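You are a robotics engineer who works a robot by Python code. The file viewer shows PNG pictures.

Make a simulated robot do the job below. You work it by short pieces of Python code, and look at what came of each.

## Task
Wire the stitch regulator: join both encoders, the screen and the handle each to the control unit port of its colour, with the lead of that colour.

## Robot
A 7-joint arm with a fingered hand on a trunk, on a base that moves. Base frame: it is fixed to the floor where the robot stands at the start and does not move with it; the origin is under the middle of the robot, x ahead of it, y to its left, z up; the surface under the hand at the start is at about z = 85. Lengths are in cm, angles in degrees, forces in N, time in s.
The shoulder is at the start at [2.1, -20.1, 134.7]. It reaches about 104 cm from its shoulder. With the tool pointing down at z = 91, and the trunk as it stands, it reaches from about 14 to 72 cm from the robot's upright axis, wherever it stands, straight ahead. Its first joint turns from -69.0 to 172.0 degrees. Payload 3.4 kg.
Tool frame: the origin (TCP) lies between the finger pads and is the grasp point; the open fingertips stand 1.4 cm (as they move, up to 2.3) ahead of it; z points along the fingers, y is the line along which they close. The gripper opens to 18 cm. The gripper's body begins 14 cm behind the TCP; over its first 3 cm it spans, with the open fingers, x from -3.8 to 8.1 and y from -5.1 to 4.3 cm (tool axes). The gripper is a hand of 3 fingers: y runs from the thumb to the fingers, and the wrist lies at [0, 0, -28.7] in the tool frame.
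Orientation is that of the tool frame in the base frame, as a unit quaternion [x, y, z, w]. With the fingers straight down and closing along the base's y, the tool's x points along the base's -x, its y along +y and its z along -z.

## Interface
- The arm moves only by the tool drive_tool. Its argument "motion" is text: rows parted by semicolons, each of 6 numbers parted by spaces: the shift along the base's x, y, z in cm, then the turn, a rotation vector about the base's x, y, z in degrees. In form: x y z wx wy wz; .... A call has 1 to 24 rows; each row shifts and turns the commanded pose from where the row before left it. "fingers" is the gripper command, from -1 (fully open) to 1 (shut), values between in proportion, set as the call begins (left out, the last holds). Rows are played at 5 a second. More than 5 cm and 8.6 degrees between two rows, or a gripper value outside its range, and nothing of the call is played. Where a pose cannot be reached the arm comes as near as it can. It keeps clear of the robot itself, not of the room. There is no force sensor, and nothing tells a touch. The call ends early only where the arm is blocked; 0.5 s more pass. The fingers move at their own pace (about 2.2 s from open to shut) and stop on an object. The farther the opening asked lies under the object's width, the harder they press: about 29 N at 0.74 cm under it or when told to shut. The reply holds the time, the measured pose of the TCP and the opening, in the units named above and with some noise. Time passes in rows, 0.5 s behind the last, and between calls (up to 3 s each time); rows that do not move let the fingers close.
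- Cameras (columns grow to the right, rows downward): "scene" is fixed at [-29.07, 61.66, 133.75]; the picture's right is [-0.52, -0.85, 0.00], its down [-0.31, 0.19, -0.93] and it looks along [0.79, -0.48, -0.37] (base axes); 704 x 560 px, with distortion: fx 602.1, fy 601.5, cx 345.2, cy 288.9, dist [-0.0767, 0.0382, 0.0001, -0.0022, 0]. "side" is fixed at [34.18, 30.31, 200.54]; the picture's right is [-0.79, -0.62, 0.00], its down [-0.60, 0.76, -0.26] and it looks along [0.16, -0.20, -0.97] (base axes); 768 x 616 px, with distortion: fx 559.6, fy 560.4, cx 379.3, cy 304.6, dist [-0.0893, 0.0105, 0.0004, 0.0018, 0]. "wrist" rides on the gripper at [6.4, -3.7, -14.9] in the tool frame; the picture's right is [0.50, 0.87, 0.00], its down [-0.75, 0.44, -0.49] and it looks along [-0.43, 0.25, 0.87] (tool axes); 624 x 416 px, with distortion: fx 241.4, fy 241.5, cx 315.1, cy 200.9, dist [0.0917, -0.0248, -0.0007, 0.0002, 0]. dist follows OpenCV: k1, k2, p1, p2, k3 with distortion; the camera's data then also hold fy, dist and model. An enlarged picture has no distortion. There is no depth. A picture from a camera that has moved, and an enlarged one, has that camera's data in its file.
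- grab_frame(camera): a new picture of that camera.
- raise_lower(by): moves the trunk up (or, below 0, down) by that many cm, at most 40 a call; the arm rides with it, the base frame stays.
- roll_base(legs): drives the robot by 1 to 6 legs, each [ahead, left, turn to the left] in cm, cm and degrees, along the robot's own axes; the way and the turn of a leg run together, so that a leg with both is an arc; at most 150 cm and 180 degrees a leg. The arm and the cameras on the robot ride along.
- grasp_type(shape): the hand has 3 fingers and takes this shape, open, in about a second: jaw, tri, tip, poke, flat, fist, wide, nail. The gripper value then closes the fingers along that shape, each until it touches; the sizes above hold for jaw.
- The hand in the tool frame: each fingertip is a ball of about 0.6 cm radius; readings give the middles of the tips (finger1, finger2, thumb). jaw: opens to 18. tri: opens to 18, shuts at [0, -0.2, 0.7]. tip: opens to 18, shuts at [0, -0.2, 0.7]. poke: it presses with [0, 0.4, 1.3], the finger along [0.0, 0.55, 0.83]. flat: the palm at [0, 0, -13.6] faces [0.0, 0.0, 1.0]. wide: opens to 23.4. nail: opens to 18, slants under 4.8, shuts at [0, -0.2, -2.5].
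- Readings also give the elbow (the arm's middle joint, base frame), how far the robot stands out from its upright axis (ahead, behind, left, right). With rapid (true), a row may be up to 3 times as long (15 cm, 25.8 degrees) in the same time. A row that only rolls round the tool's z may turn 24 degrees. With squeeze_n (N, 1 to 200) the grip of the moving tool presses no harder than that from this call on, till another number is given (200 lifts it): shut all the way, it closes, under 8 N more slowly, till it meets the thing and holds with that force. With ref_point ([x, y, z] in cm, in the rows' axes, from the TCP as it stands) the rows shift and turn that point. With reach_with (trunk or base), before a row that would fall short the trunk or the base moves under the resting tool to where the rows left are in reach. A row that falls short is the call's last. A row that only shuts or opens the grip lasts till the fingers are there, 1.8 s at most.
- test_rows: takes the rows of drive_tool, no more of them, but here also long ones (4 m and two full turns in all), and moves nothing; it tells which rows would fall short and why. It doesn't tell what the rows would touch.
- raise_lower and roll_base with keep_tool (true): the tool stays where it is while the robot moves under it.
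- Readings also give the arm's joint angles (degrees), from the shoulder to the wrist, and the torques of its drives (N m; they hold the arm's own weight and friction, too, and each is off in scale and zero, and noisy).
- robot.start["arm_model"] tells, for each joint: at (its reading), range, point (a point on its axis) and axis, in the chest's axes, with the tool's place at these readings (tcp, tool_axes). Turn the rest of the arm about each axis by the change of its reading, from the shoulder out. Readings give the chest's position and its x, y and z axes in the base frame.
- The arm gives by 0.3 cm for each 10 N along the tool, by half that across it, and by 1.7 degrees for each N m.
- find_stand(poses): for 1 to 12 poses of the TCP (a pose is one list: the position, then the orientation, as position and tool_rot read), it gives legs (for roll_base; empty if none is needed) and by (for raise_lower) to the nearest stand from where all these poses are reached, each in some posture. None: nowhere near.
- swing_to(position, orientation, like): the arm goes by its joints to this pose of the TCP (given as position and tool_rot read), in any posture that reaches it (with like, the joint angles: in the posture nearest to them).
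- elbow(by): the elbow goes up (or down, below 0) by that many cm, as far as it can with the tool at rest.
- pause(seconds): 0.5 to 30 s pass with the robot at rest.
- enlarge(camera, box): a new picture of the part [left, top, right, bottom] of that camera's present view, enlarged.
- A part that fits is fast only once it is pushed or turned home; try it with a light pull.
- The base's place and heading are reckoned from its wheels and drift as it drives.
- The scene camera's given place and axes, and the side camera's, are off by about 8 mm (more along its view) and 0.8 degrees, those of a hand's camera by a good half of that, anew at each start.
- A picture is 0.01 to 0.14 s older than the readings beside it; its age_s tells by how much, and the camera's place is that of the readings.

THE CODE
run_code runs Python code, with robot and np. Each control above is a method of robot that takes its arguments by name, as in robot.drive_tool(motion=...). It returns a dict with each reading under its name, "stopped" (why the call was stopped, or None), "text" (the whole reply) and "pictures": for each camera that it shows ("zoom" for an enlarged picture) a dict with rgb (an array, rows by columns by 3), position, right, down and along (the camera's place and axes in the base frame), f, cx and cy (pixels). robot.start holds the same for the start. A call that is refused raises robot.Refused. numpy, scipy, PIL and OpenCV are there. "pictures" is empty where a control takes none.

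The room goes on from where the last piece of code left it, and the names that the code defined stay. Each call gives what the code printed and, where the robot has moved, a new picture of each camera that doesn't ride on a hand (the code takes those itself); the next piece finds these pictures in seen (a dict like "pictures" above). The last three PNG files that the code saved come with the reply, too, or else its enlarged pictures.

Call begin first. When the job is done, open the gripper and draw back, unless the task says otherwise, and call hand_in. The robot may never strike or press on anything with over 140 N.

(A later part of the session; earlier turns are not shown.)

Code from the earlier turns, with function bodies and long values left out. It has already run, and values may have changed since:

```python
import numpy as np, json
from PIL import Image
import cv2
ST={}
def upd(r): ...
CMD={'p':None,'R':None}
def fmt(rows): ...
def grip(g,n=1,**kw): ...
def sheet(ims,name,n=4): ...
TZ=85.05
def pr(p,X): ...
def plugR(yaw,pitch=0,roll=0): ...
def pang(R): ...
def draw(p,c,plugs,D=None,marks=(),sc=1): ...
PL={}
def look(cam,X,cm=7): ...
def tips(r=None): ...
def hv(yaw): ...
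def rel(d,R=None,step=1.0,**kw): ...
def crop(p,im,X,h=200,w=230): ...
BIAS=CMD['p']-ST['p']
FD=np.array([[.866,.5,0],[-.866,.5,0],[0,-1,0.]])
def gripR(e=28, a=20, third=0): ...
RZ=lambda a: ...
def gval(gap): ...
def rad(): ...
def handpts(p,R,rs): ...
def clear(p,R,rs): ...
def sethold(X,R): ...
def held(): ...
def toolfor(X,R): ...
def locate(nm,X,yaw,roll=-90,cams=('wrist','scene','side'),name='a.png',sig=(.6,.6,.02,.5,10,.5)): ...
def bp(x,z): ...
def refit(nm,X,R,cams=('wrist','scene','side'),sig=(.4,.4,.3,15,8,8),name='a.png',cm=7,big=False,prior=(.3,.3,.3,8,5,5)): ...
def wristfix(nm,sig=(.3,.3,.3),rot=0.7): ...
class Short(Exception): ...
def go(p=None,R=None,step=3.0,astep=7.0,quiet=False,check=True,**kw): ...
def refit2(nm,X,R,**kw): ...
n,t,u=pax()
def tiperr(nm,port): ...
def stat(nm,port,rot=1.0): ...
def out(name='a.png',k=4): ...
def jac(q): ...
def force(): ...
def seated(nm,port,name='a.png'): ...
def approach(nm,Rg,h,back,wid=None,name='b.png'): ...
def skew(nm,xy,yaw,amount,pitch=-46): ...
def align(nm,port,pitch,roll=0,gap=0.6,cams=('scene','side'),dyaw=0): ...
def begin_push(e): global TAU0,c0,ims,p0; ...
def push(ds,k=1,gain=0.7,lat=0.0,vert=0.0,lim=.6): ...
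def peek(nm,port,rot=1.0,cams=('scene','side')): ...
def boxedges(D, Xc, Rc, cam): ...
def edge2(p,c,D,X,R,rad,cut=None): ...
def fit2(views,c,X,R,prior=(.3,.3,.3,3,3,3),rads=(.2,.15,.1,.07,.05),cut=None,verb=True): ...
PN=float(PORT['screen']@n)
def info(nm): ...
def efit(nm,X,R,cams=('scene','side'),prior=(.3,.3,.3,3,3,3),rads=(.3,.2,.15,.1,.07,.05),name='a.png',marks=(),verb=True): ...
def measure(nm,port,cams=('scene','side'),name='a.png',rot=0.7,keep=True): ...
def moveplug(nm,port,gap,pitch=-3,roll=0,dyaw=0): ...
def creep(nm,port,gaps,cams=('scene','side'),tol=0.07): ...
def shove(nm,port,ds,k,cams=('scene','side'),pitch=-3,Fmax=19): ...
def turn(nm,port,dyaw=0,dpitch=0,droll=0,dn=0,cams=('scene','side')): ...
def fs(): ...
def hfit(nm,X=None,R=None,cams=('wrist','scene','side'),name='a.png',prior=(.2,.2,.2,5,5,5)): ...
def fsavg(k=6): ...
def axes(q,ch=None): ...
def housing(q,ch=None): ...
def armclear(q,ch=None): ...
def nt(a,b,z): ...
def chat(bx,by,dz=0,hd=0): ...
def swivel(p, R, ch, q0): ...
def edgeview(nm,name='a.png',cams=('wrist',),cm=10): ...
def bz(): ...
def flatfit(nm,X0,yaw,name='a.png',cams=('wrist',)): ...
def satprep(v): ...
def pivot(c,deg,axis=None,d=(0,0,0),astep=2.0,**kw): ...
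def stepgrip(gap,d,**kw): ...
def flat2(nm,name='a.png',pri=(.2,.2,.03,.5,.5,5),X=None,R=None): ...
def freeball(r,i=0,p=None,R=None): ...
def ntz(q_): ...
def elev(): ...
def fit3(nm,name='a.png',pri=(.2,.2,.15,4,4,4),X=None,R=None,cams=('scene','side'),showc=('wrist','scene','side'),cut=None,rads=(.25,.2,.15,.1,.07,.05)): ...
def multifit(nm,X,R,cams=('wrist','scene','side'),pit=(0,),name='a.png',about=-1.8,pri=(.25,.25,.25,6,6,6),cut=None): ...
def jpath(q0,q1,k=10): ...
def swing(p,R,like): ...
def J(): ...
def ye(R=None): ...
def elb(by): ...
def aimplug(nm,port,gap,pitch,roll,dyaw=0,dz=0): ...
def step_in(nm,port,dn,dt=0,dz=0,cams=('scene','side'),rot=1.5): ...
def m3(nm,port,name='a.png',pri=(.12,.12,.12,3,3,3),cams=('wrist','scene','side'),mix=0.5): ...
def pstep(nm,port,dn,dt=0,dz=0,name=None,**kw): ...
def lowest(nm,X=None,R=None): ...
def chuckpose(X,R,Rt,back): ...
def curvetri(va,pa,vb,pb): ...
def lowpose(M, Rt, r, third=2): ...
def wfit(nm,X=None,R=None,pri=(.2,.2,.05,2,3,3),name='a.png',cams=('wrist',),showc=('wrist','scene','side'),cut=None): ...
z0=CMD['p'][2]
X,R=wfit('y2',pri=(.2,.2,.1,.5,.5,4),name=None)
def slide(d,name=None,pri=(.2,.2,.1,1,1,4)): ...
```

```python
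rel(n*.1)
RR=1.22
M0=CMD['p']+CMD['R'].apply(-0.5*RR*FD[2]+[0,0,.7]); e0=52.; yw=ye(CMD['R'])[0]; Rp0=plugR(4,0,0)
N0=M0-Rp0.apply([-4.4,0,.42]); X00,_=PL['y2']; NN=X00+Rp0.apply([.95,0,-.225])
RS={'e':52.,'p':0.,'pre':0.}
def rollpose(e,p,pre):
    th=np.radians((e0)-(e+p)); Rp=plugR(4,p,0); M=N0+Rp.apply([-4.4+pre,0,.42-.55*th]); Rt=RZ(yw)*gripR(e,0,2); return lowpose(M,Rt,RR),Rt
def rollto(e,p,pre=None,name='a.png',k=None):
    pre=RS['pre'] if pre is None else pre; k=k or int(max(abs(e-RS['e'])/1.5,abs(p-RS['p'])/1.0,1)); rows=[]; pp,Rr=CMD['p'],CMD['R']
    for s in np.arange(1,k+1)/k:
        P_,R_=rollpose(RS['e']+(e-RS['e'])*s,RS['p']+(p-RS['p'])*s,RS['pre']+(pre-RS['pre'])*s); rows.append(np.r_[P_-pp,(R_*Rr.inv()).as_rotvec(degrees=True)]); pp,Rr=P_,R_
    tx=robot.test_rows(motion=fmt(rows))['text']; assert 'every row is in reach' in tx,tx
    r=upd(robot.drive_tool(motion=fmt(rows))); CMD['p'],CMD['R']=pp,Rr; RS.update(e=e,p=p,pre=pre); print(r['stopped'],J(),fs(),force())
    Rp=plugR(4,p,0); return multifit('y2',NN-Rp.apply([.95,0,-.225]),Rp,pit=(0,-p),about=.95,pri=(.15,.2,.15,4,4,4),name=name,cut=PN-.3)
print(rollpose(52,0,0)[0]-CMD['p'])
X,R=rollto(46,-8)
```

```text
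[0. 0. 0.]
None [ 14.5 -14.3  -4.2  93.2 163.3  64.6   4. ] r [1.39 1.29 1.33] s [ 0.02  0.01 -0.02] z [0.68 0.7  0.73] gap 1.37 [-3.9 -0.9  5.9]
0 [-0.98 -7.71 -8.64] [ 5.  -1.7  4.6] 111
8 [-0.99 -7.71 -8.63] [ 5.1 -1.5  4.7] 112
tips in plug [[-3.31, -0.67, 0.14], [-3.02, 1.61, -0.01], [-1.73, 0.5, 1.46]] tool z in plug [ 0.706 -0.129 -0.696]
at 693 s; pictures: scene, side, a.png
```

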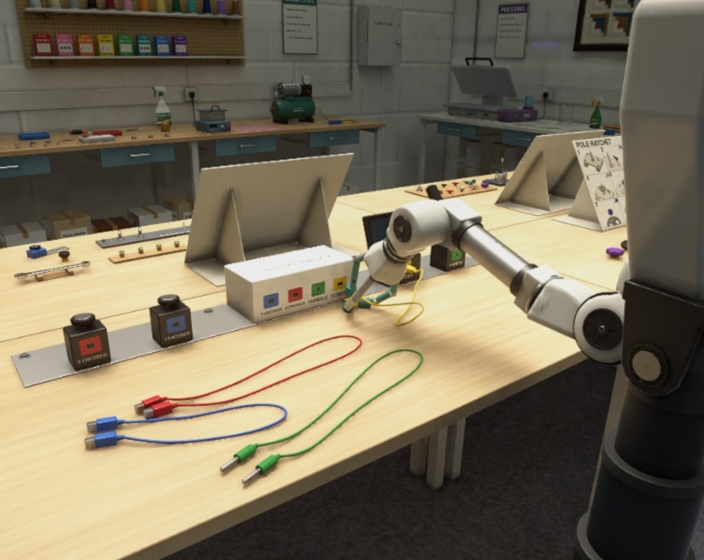

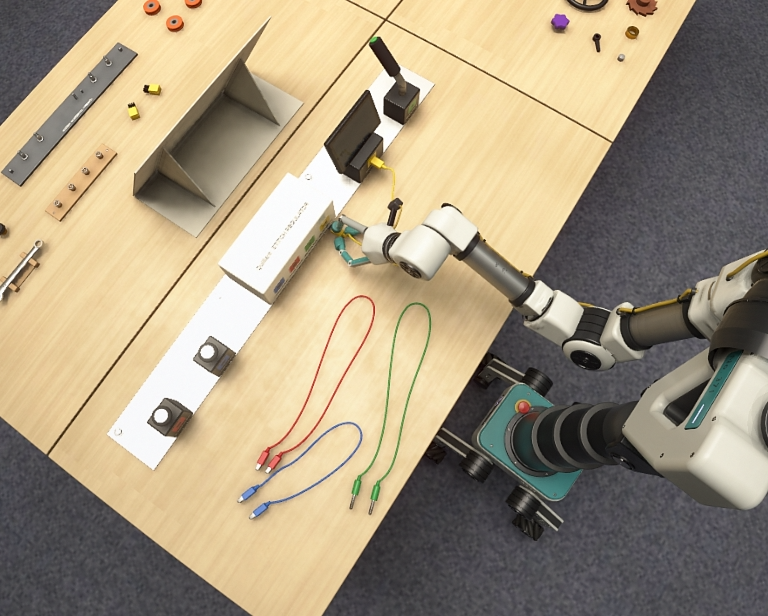

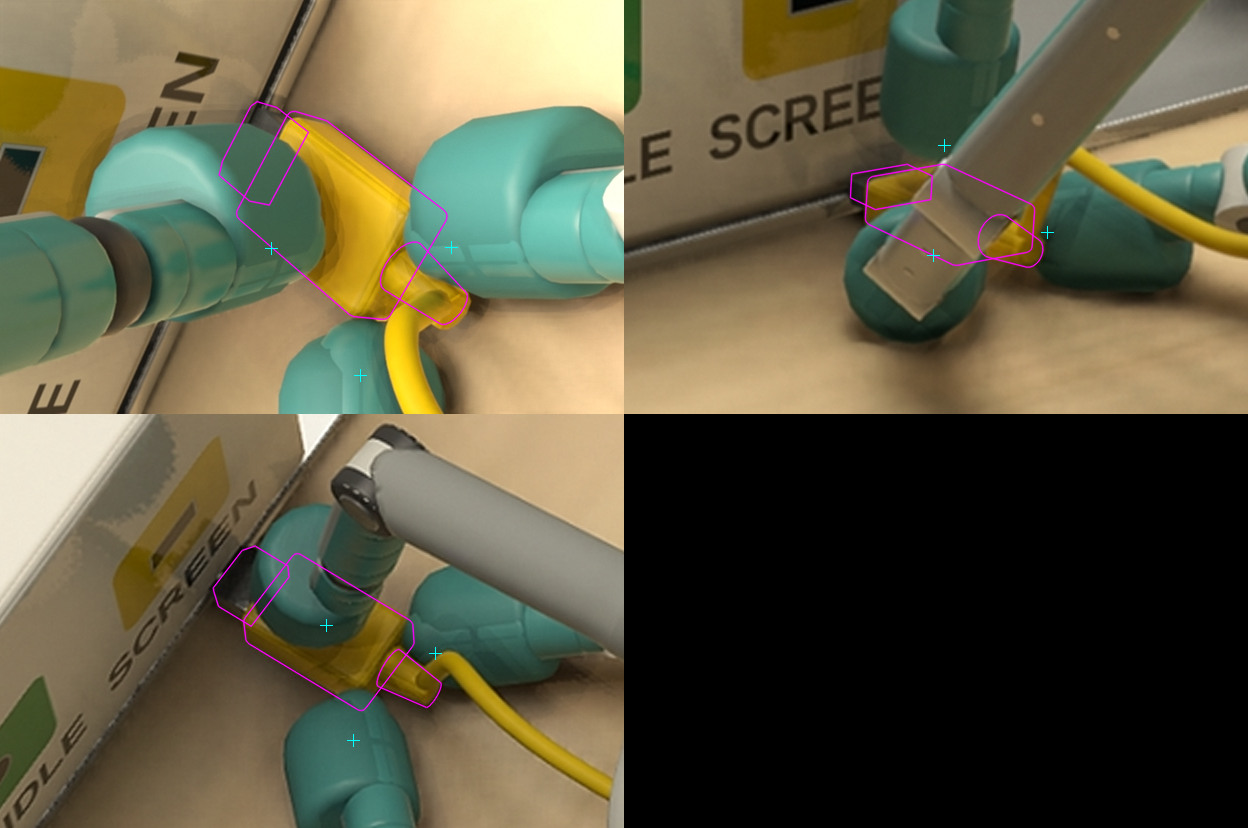

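```python
def raw(X,cm=5,name='a.png',cams=('wrist','scene','side')):
    o=[]
    for k in cams:
        v=look(k,X,cm); im=v['rgb']
        if k!='wrist':
            im=cv2.resize(crop(v,im,X,h=115,w=160),None,fx=2.4,fy=2.4,interpolation=cv2.INTER_CUBIC)
        else: im=cv2.resize(im,None,fx=1.23,fy=1.23,interpolation=cv2.INTER_CUBIC)
        o.append(im)
    sheet(o,name,2)
raw(X-R.apply([1.8,0,0])); print(tips()[:,2]-TZ, ST['p']-CMD['p']+BIAS, (ST['R']*CMD['R'].inv()).as_rotvec(degrees=True))
```

```text
[0.843 0.867 2.212] [ 0.045  0.097 -0.204] [-0.223  0.262 -0.227]
at 693 s; pictures: a.png
```

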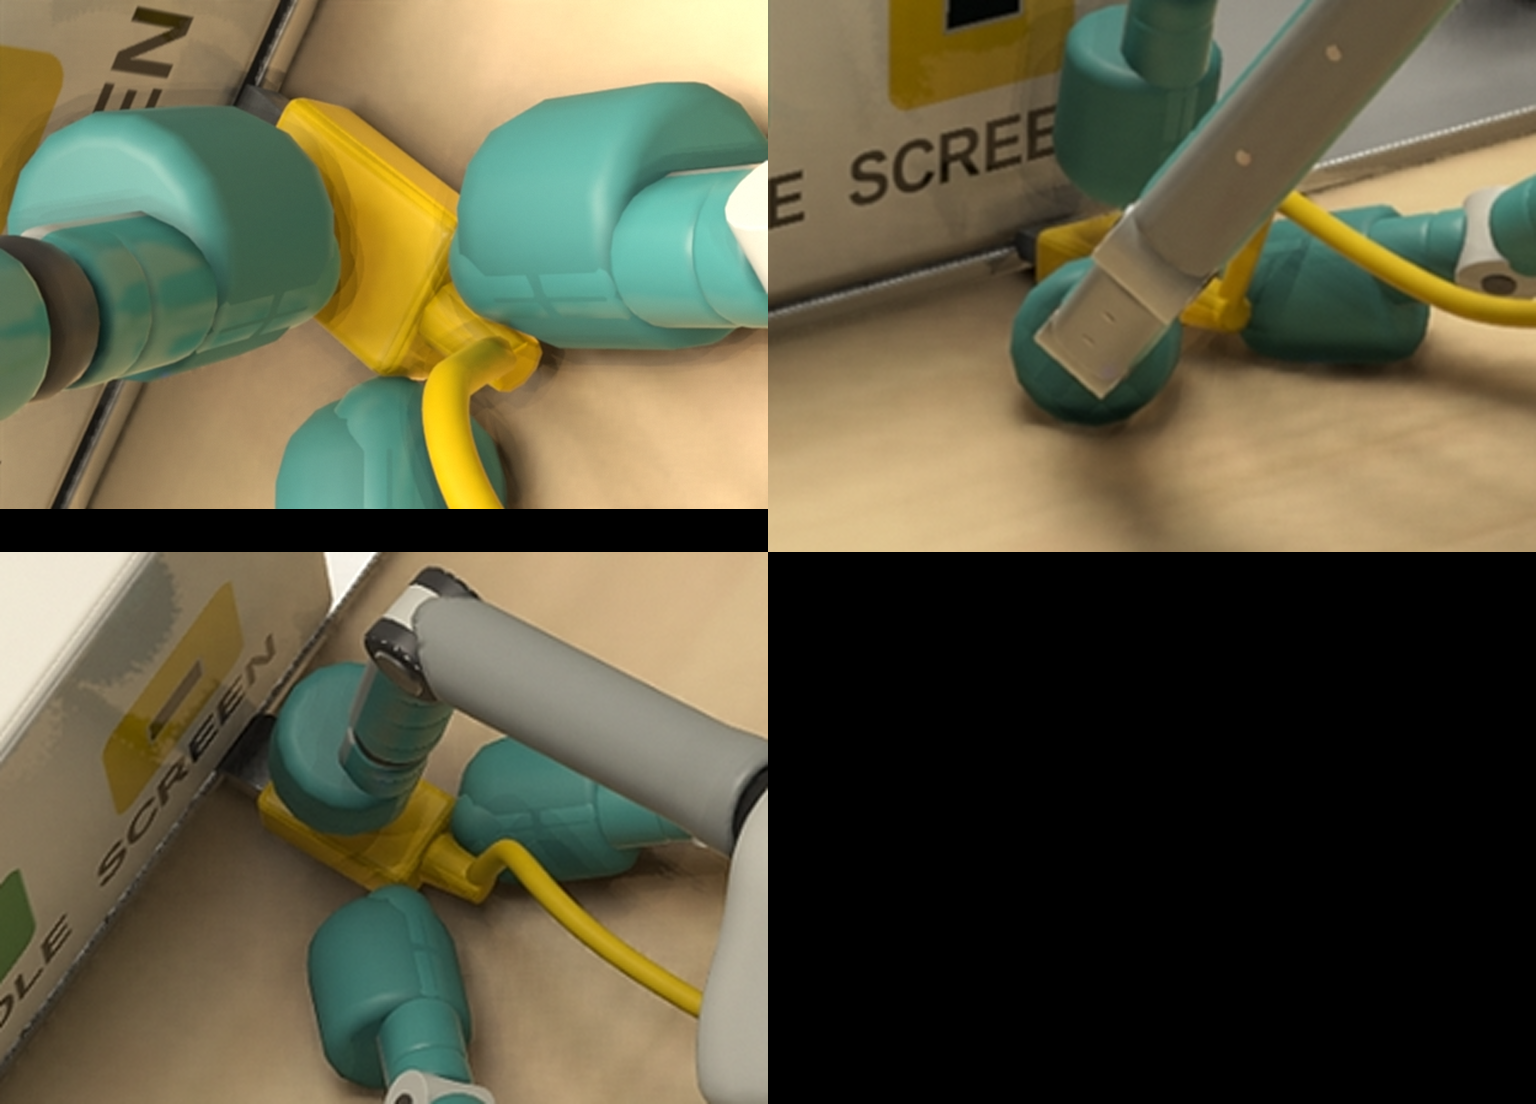

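```python
rel(-n*.5-t*.15,step=.15); grip(gval(0.8),4); print(fs())
X,R=wfit('y2',np.r_[X[:2],TZ+.455],plugR(4,0,0),pri=(.2,.2,.1,1,1,4),name=None)
raw(X-R.apply([1.8,0,0]))
```

```text
gap 0.73 tips [[0.87, 0.56, 0.81], [-0.98, 0.5, 0.75], [-0.01, -1.01, 0.68]] pos [68.4, -1.58, 86.99]
r [1.03 1.1  1.01] s [ 0.05  0.06 -0.01] z [0.81 0.75 0.68] gap 0.73
front [-0.88 -7.77  0.51] ypr [ 3.9  0.3 -0.4] n [48] | balls [[-3.54, -0.72, 0.48], [-3.4, 1.12, 0.57], [-2.43, 0.07, 1.65]] h [0.97 1.05 2.15]
at 696 s; pictures: scene, side, a.png
```

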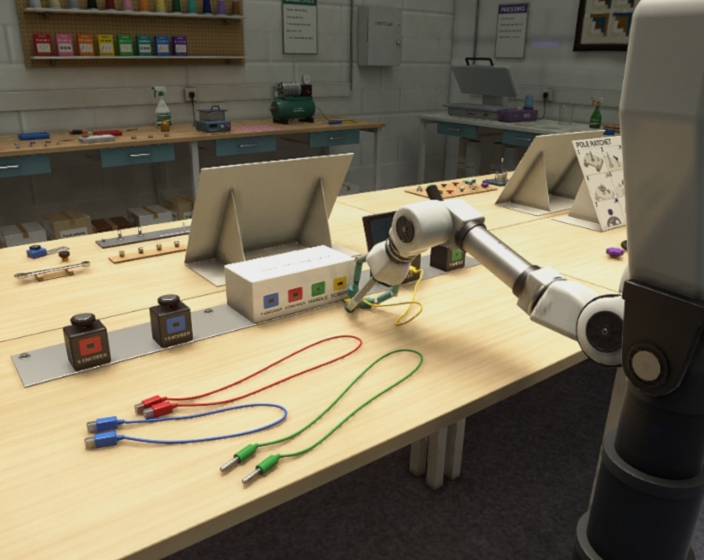

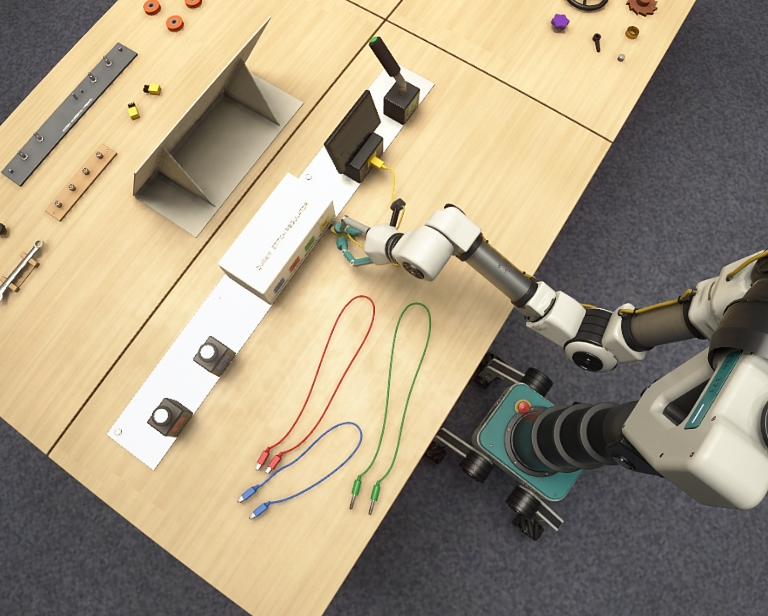

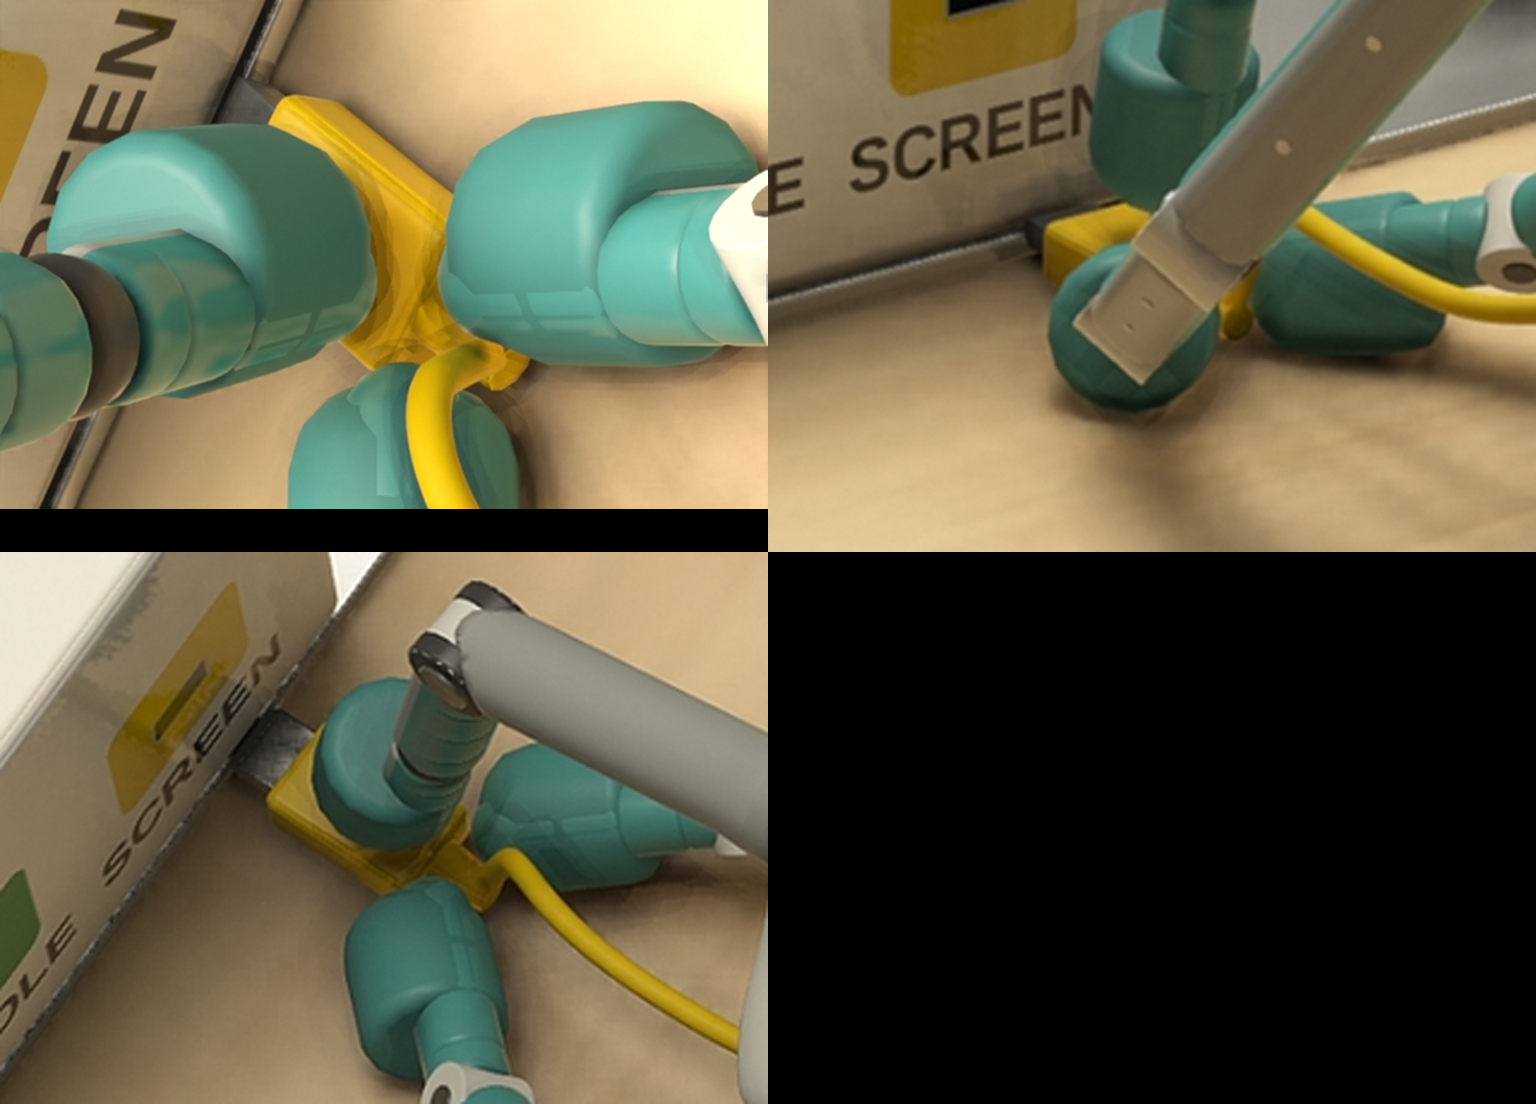

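```python
RR=1.03
c=tips()[:2].mean(0); pivot(c,5.0,axis=np.array([0,1.,0]),d=-t*.08-n*.05,astep=1.5); print(ye(ST['R']),J())
TAU0=np.array(ST['r']['joint torques'])
X,R=wfit('y2',pri=(.2,.2,.05,1,1,3),name=None); sethold(X,R)
dz=0.72-(tips()[:2,2].mean()-TZ); print(dz)
slide(u*dz)
slide(n*.2)
slide(n*.15)
raw(X-R.apply([1.8,0,0]))
```

```text
[-0.3 51.2] [ 16.9 -15.   -2.9  92.5 163.8  70.9   2.6]
front [-1.04 -7.79  0.49] ypr [ 3.4  0.4 -0.6] n [57] | balls [[-3.38, -0.81, 0.44], [-3.32, 1.09, 0.54], [-2.24, 0.04, 1.53]] h [0.92 1.   2.  ]
-0.24007690215871835
front [-0.91 -7.67  0.37] ypr [ 3.5  0.2 -0.9] n [50] | balls [[-3.54, -0.9, 0.3], [-3.47, 0.99, 0.41], [-2.4, -0.06, 1.4]] h [0.67 0.75 1.75]
     [-4.4 -1.4  2. ] r [1.05 1.1  1.01] s [-0.02  0.06 -0.01] z [0.85 0.75 0.68] gap 0.67
front [-0.93 -7.77  0.4 ] ypr [ 4.8  0.4 -1.1] n [51] | balls [[-3.31, -0.81, 0.42], [-3.25, 0.99, 0.45], [-2.15, 0.0, 1.51]] h [0.81 0.8  1.89]
     [ 2.2 -0.1 -0.5] r [1.05 1.06 1.01] s [-0.02 -0.07 -0.01] z [0.85 0.79 0.68] gap 0.69
front [-0.93 -7.85  0.39] ypr [ 3.1  0.6 -1.4] n [56] | balls [[-3.39, -0.63, 0.59], [-3.27, 1.19, 0.48], [-2.13, 0.23, 1.54]] h [0.96 0.8  1.89]
     [ 2.3 -0.   0.1] r [1.07 1.06 1.01] s [-0.03 -0.07 -0.01] z [0.66 0.79 0.68] gap 0.81
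at 701 s; pictures: scene, side, a.png
```

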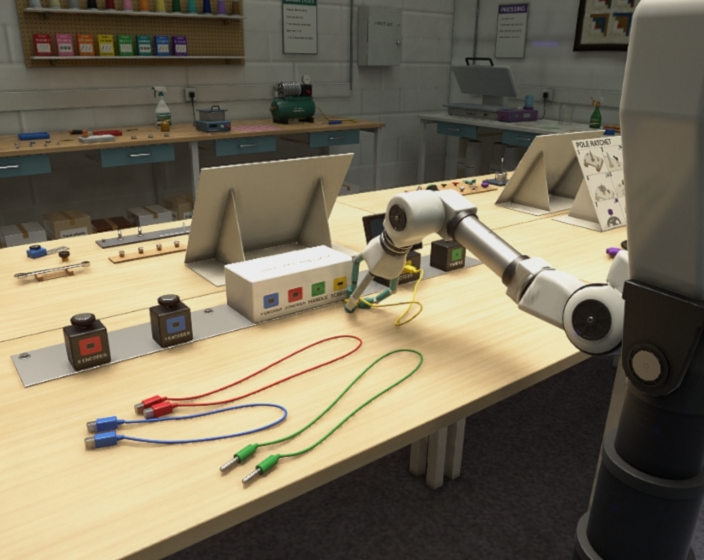

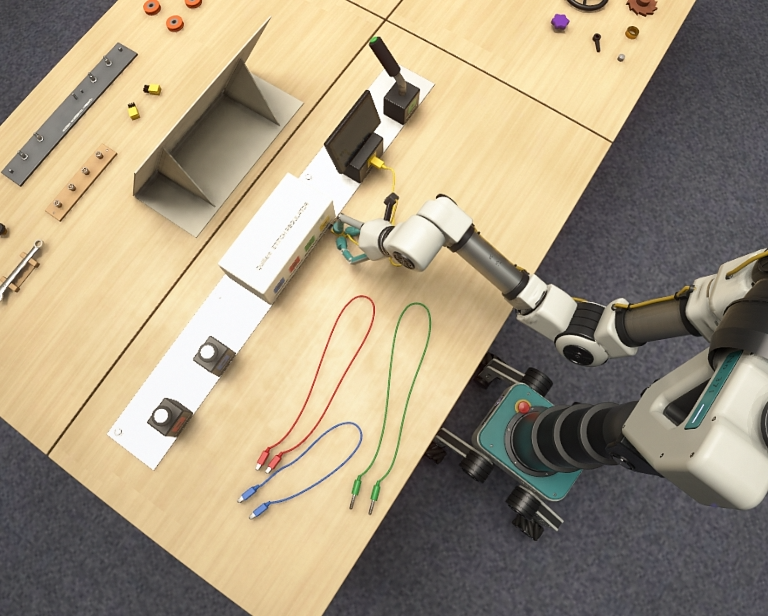

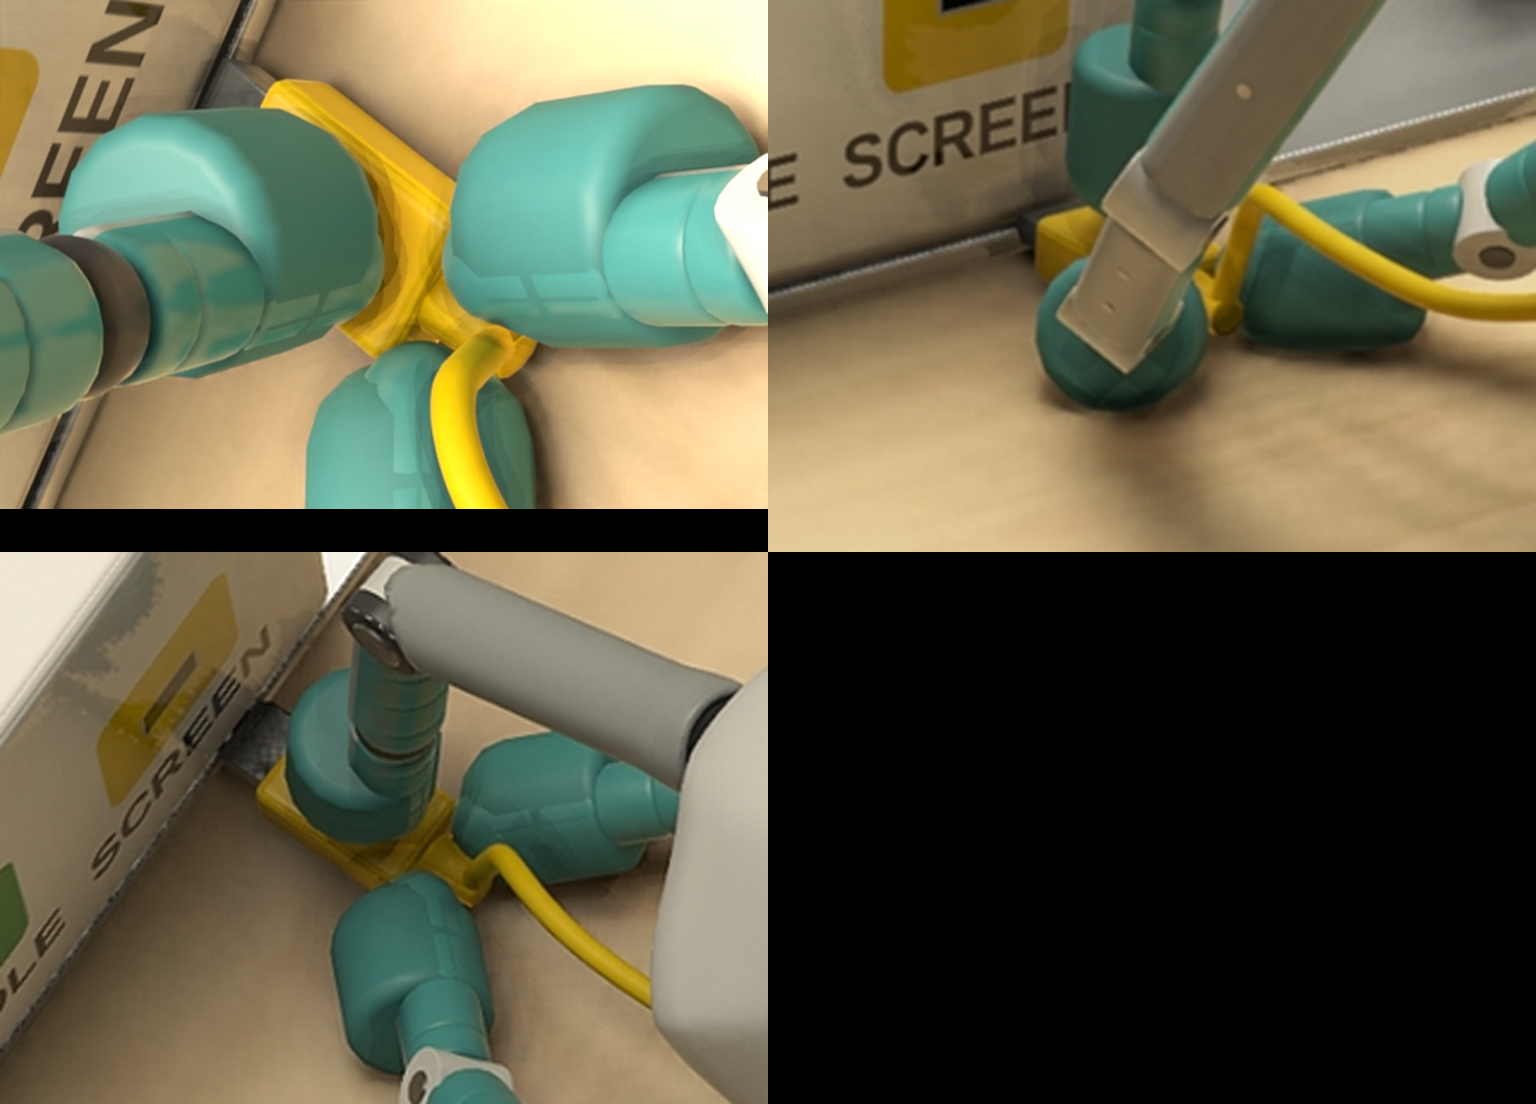

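```python
slide(-u*.15); slide(-u*.08+n*.08)
M0=CMD['p']+CMD['R'].apply(-0.5*RR*FD[2]+[0,0,.7]); yw,e0=ye(CMD['R']); Rp0=plugR(4,0,0)
N0=M0-Rp0.apply([-4.4,0,.42]); X00=np.r_[PL['y2'][0][:2],TZ+.455]; NN=X00+Rp0.apply([.95,0,-.225])
RS={'e':e0,'p':0.,'pre':0.}
X,R=rollto(48,-12,name=None); raw(X-R.apply([1.8,0,0])); print(tips()[:,2]-TZ)
```

```text
front [-0.89 -7.84  0.36] ypr [ 2.7  0.7 -1.6] n [50] | balls [[-3.47, -0.61, 0.48], [-3.34, 1.16, 0.52], [-2.22, 0.25, 1.43]] h [0.82 0.81 1.75]
     [-2.4 -1.4  2.3] r [1.07 0.97 1.01] s [-0.03  0.   -0.01] z [0.66 0.69 0.68] gap 0.88
front [-0.91 -7.85  0.4 ] ypr [ 2.7  0.9 -1.6] n [53] | balls [[-3.44, -0.6, 0.44], [-3.31, 1.18, 0.48], [-2.18, 0.27, 1.38]] h [0.8  0.79 1.73]
     [ 4.1 -0.  -1.4] r [1.07 0.97 1.01] s [-0.03  0.   -0.01] z [0.66 0.69 0.68] gap 0.88
None [ 15.7 -14.5  -3.3  93.1 164.2  67.4   2.6] r [1.06 1.13 1.01] s [ 0.01 -0.08 -0.01] z [0.85 0.7  0.68] gap 0.79 [ 4.6 -0.3  0.8]
0 [-0.92 -7.83 -8.56] [ 3.2 -6.5  4. ] 84
12 [-0.94 -7.83 -8.54] [ 2.6 -3.6  4.8] 83
tips in plug [[-3.31, -0.62, 0.14], [-3.39, 1.23, 0.05], [-2.36, 0.33, 1.35]] tool z in plug [ 0.746 -0.084 -0.66 ]
[1.208 1.25  2.367]
at 706 s; pictures: scene, side, a.png
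```

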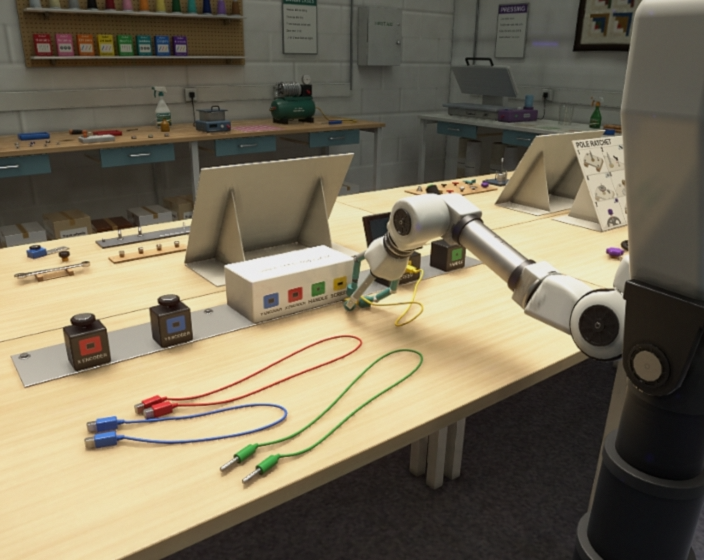

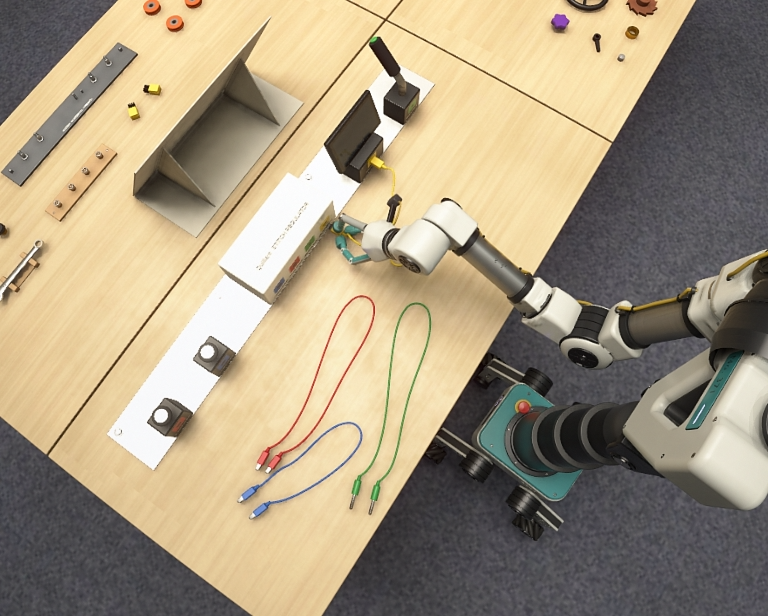

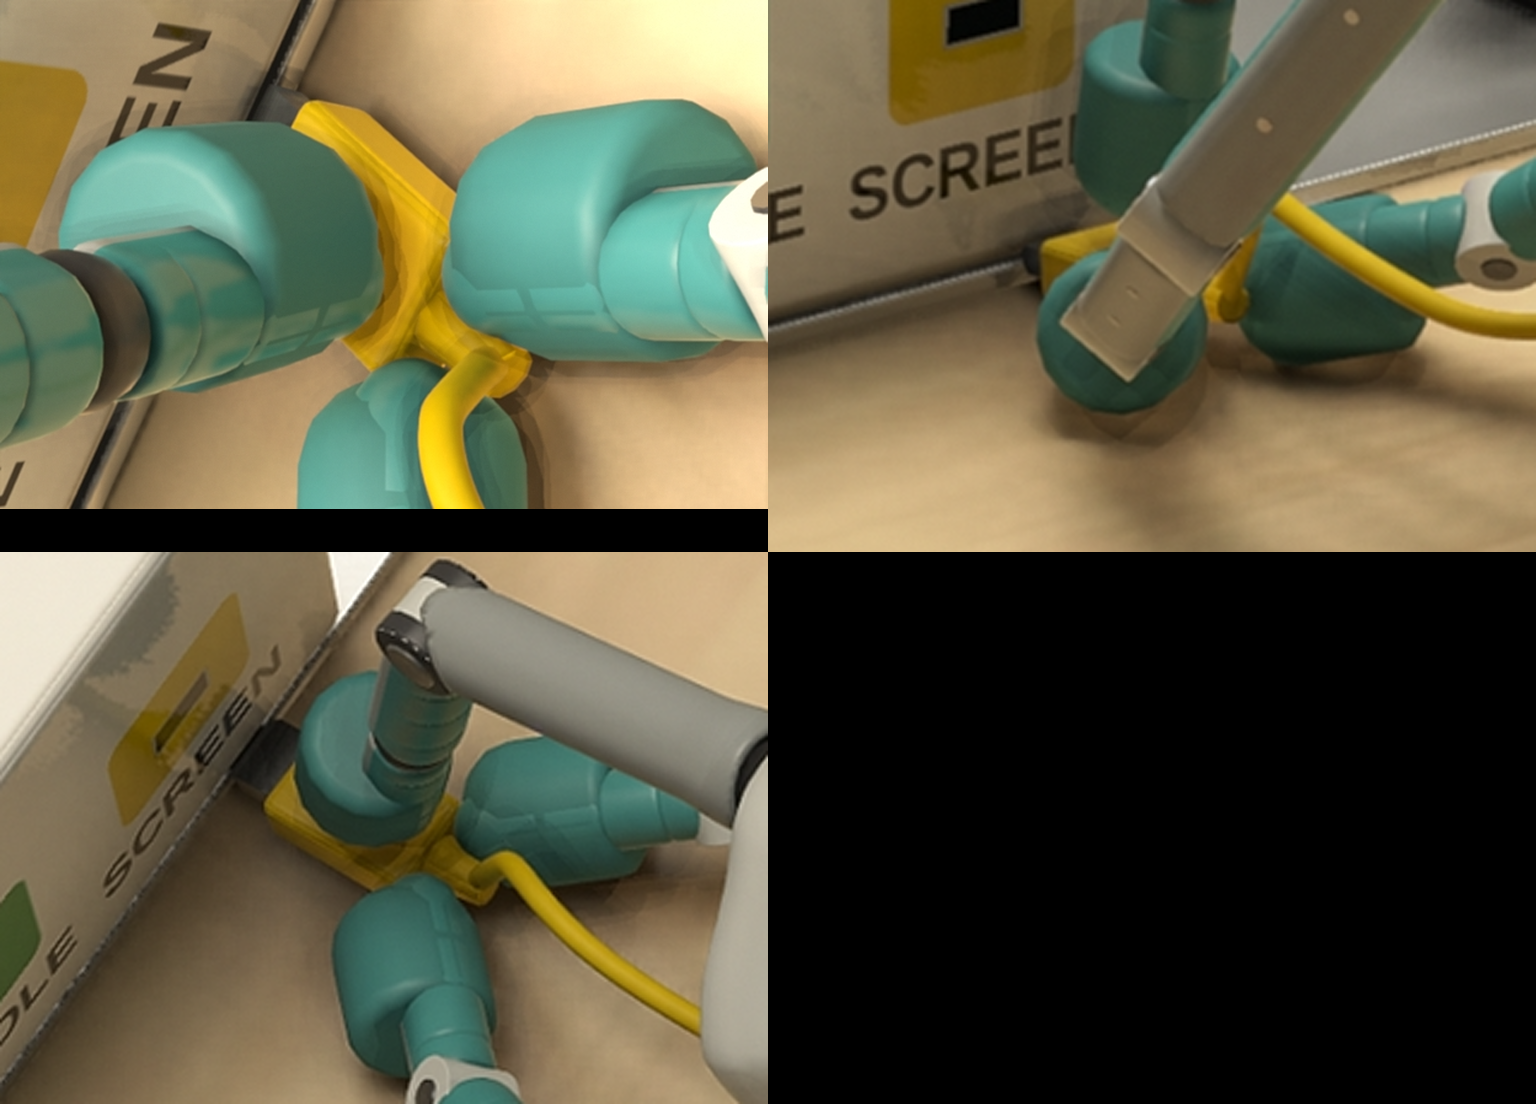

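```python
X,R=rollto(36,-20,name=None); print(tips()[:,2]-TZ,clear(ST['p'],ST['R'],rad())); raw(X-R.apply([1.8,0,0]))
```

```text
None [  9.7 -10.4  -8.4  96.2 163.1  53.7   8.9] r [1.14 1.09 1.01] s [-0.02  0.12 -0.01] z [0.74 0.77 0.68] gap 0.79 [-7.2 -1.7  1.2]
0 [-0.8  -7.9  -8.83] [  5.1 -25.6  -0.3] 61
20 [-0.59 -8.   -8.89] [  0.4   0.7 -16.1] 45
tips in plug [[-3.56, -0.69, 0.06], [-3.34, 1.29, 0.25], [-3.25, 0.23, 1.65]] tool z in plug [ 0.979 -0.075 -0.187]
[2.072 2.137 3.362] balls [1.48 1.49 2.75] knuckles [ 3.84  3.81 11.09] cam 12.6 wrist 11.9
at 708 s; pictures: scene, side, a.png
```

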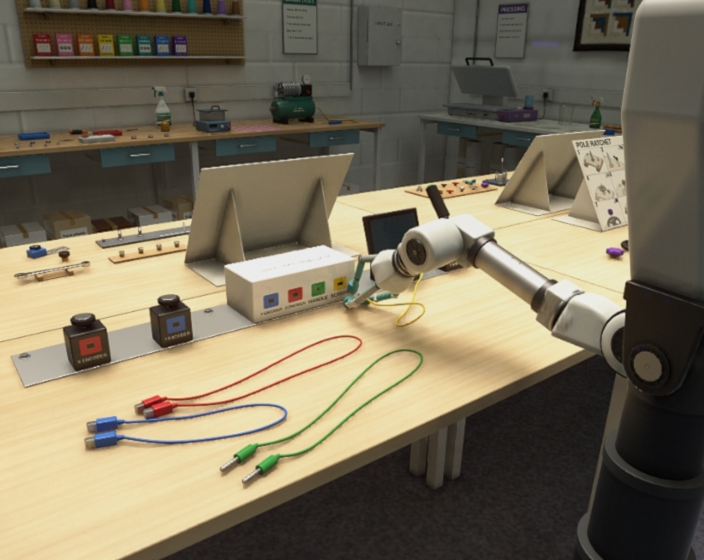

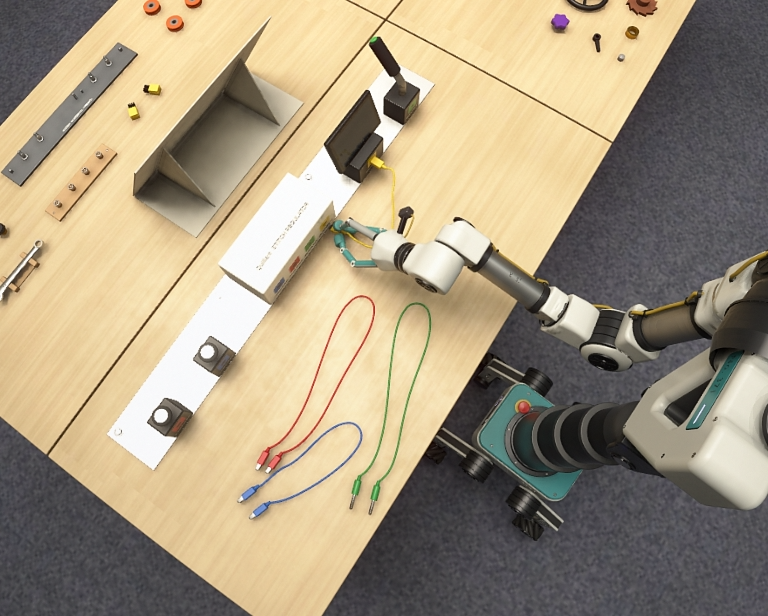

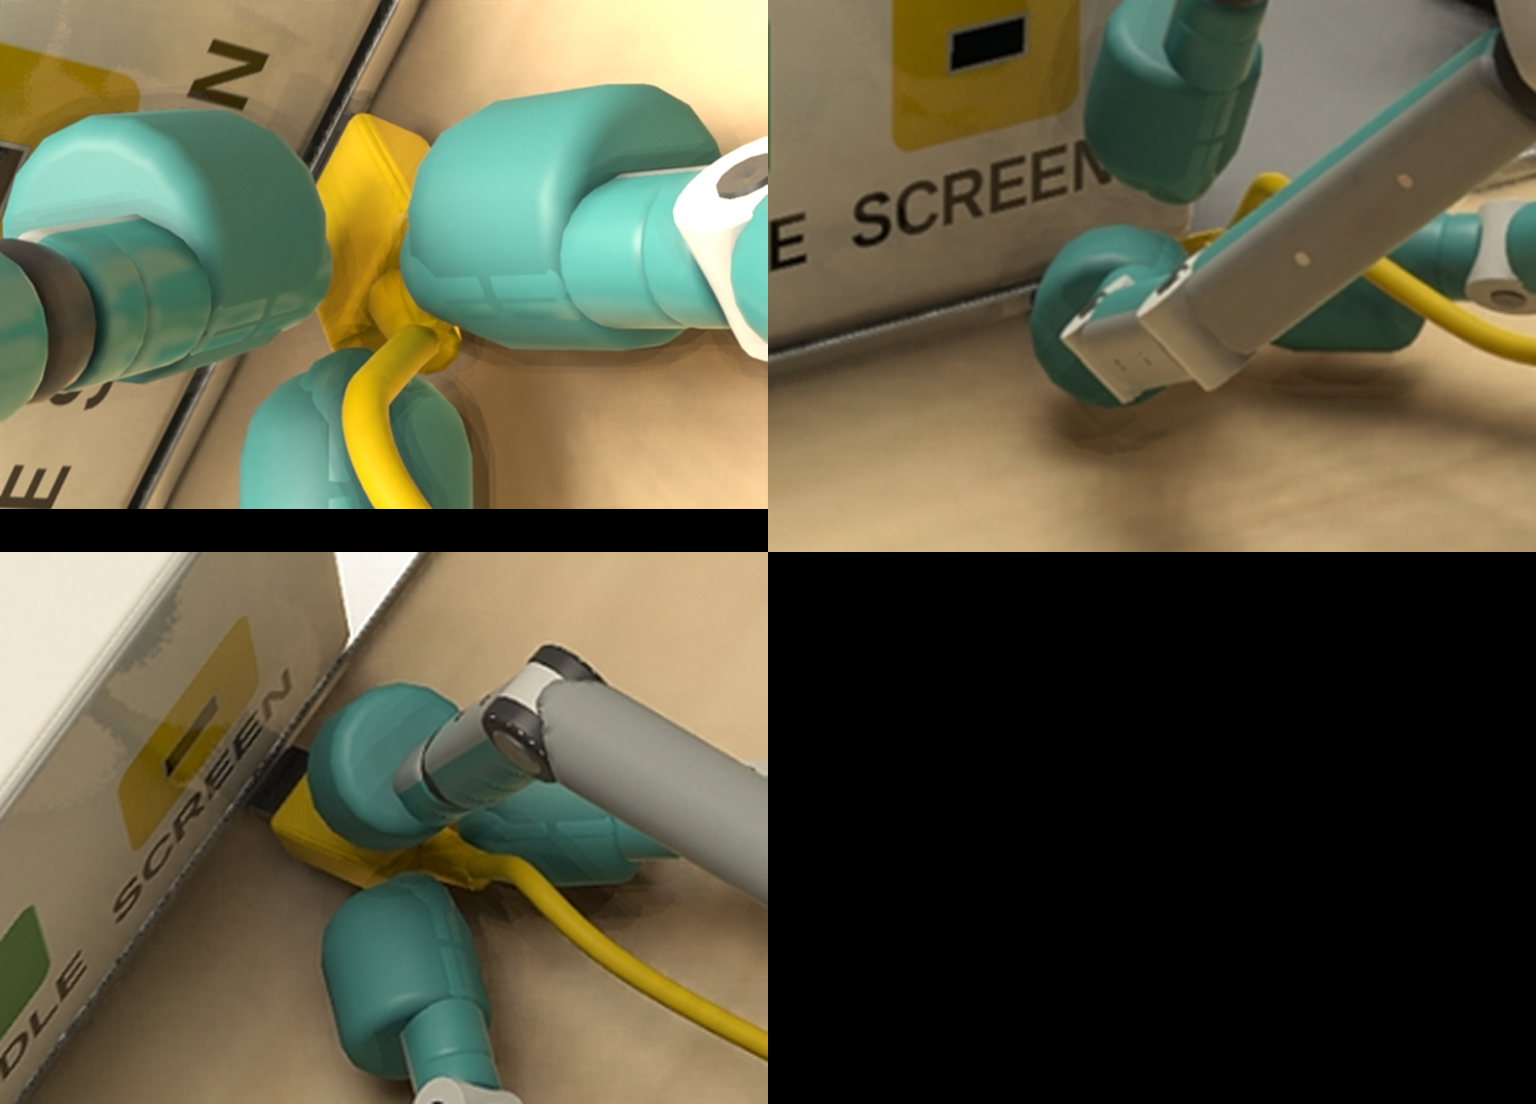

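```python
def ballfit(nm,X,R,name='a.png',cons=None,pri=(.3,.3,.3,6,6,6),cm=5):
    v=satprep(look('wrist',X-R.apply([1.8,0,0]),cm)); ST['V']=[v]
    X,R=fit2([v],nm[0],X,R,prior=pri,rads=(.25,.2,.15,.1,.07,.05),verb=False)
    ax=X-R.apply([2.5,0,0])-v['position']; ax/=np.linalg.norm(ax)
    print('ypr',pang(R).round(1),'balls',R.inv().apply(tips()-X).round(2).tolist(),'view axis in plug',R.inv().apply(ax).round(2),len(v['_E']))
    im=draw(v,nm[0],[(X,R)],marks=tips(),sc=2)
    for q_ in tips():
        uv=(pr(v,q_)+.5)*2-.5; rr=0.55*v['f']/((q_-v['position'])@v['along'])*2; cv2.circle(im,(int(uv[0]),int(uv[1])),int(rr),(255,255,0),1)
    Image.fromarray(im).save(name); return X,R
Xw,Rw=ballfit('y2',X,R)
```

```text
ypr [  0.8 -20.8  -1.8] balls [[-3.54, -0.94, 0.36], [-3.45, 1.05, 0.52], [-3.17, 0.01, 1.91]] view axis in plug [ 0.82  0.37 -0.45] 36
at 708 s; pictures: a.png
```

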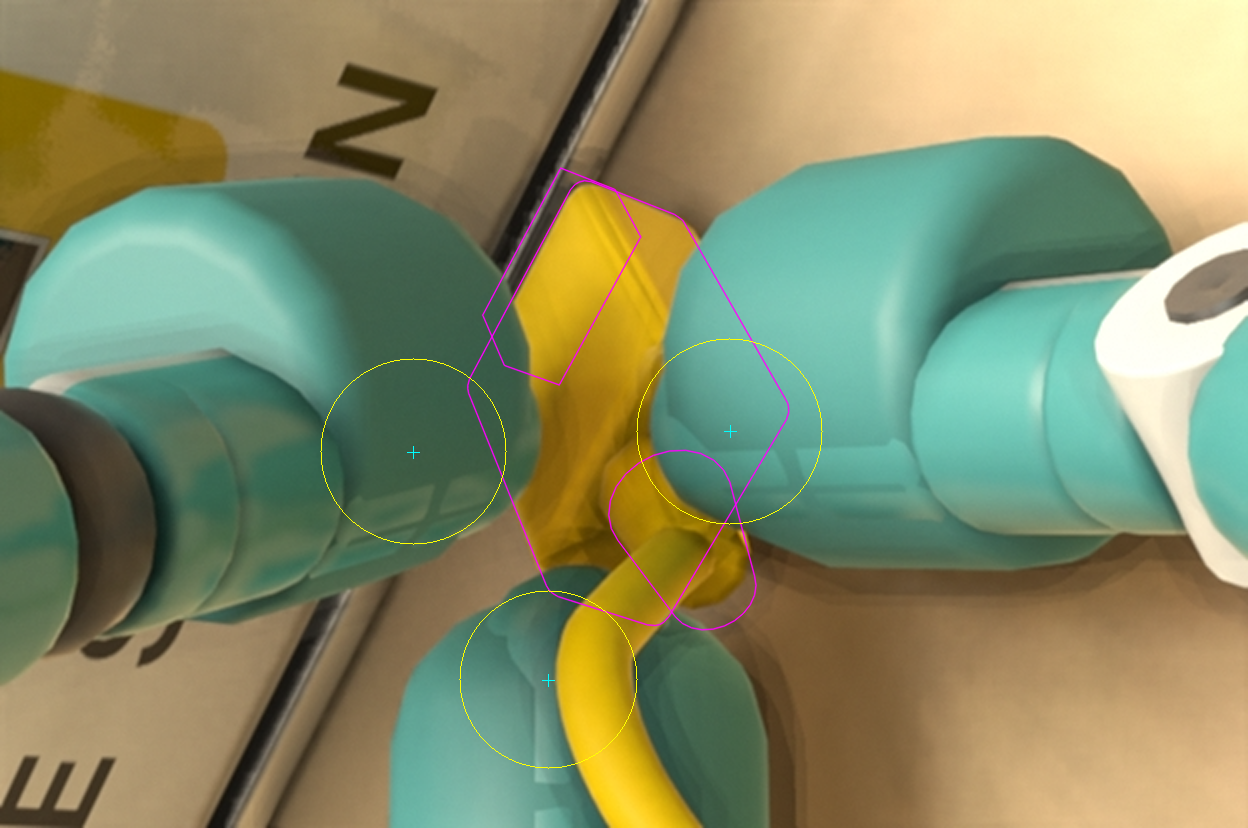

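```python
Xk,Rk=Xw,Rw
X,R=rollto(20,-21,pre=0.03,name=None); print(tips()[:,2]-TZ,clear(ST['p'],ST['R'],rad()),armclear(J()))
Xw,Rw=ballfit('y2',Xk,Rk,name='b.png'); raw(X-R.apply([1.8,0,0]))
```

```text
None [  3.3  -7.5 -11.3  94.4 153.1  30.8  21.3] r [1.01 1.09 1.01] s [-0.12  0.12 -0.01] z [0.63 0.77 0.68] gap 0.79 [-9.4 -4.2  1.4]
0 [-0.79 -7.94 -8.82] [  1.4 -25.2  -4.3] 81
21 [-0.67 -8.01 -8.8 ] [ 1.7 -4.7 -5.7] 62
tips in plug [[-3.63, -0.56, -0.19], [-3.44, 1.37, -0.04], [-3.68, 0.26, 1.3]] tool z in plug [ 0.996 -0.032  0.087]
[1.897 1.814 3.206] balls [1.17 1.14 2.6 ] knuckles [1.26 1.26 9.73] cam 8.8 wrist 4.3 7.083836532037239
ypr [ 11.5 -23.6   0.1] balls [[-3.42, -0.21, -0.09], [-2.93, 1.67, 0.03], [-3.3, 0.62, 1.39]] view axis in plug [ 0.97  0.19 -0.14] 34
at 710 s; pictures: scene, side, b.png, a.png
```

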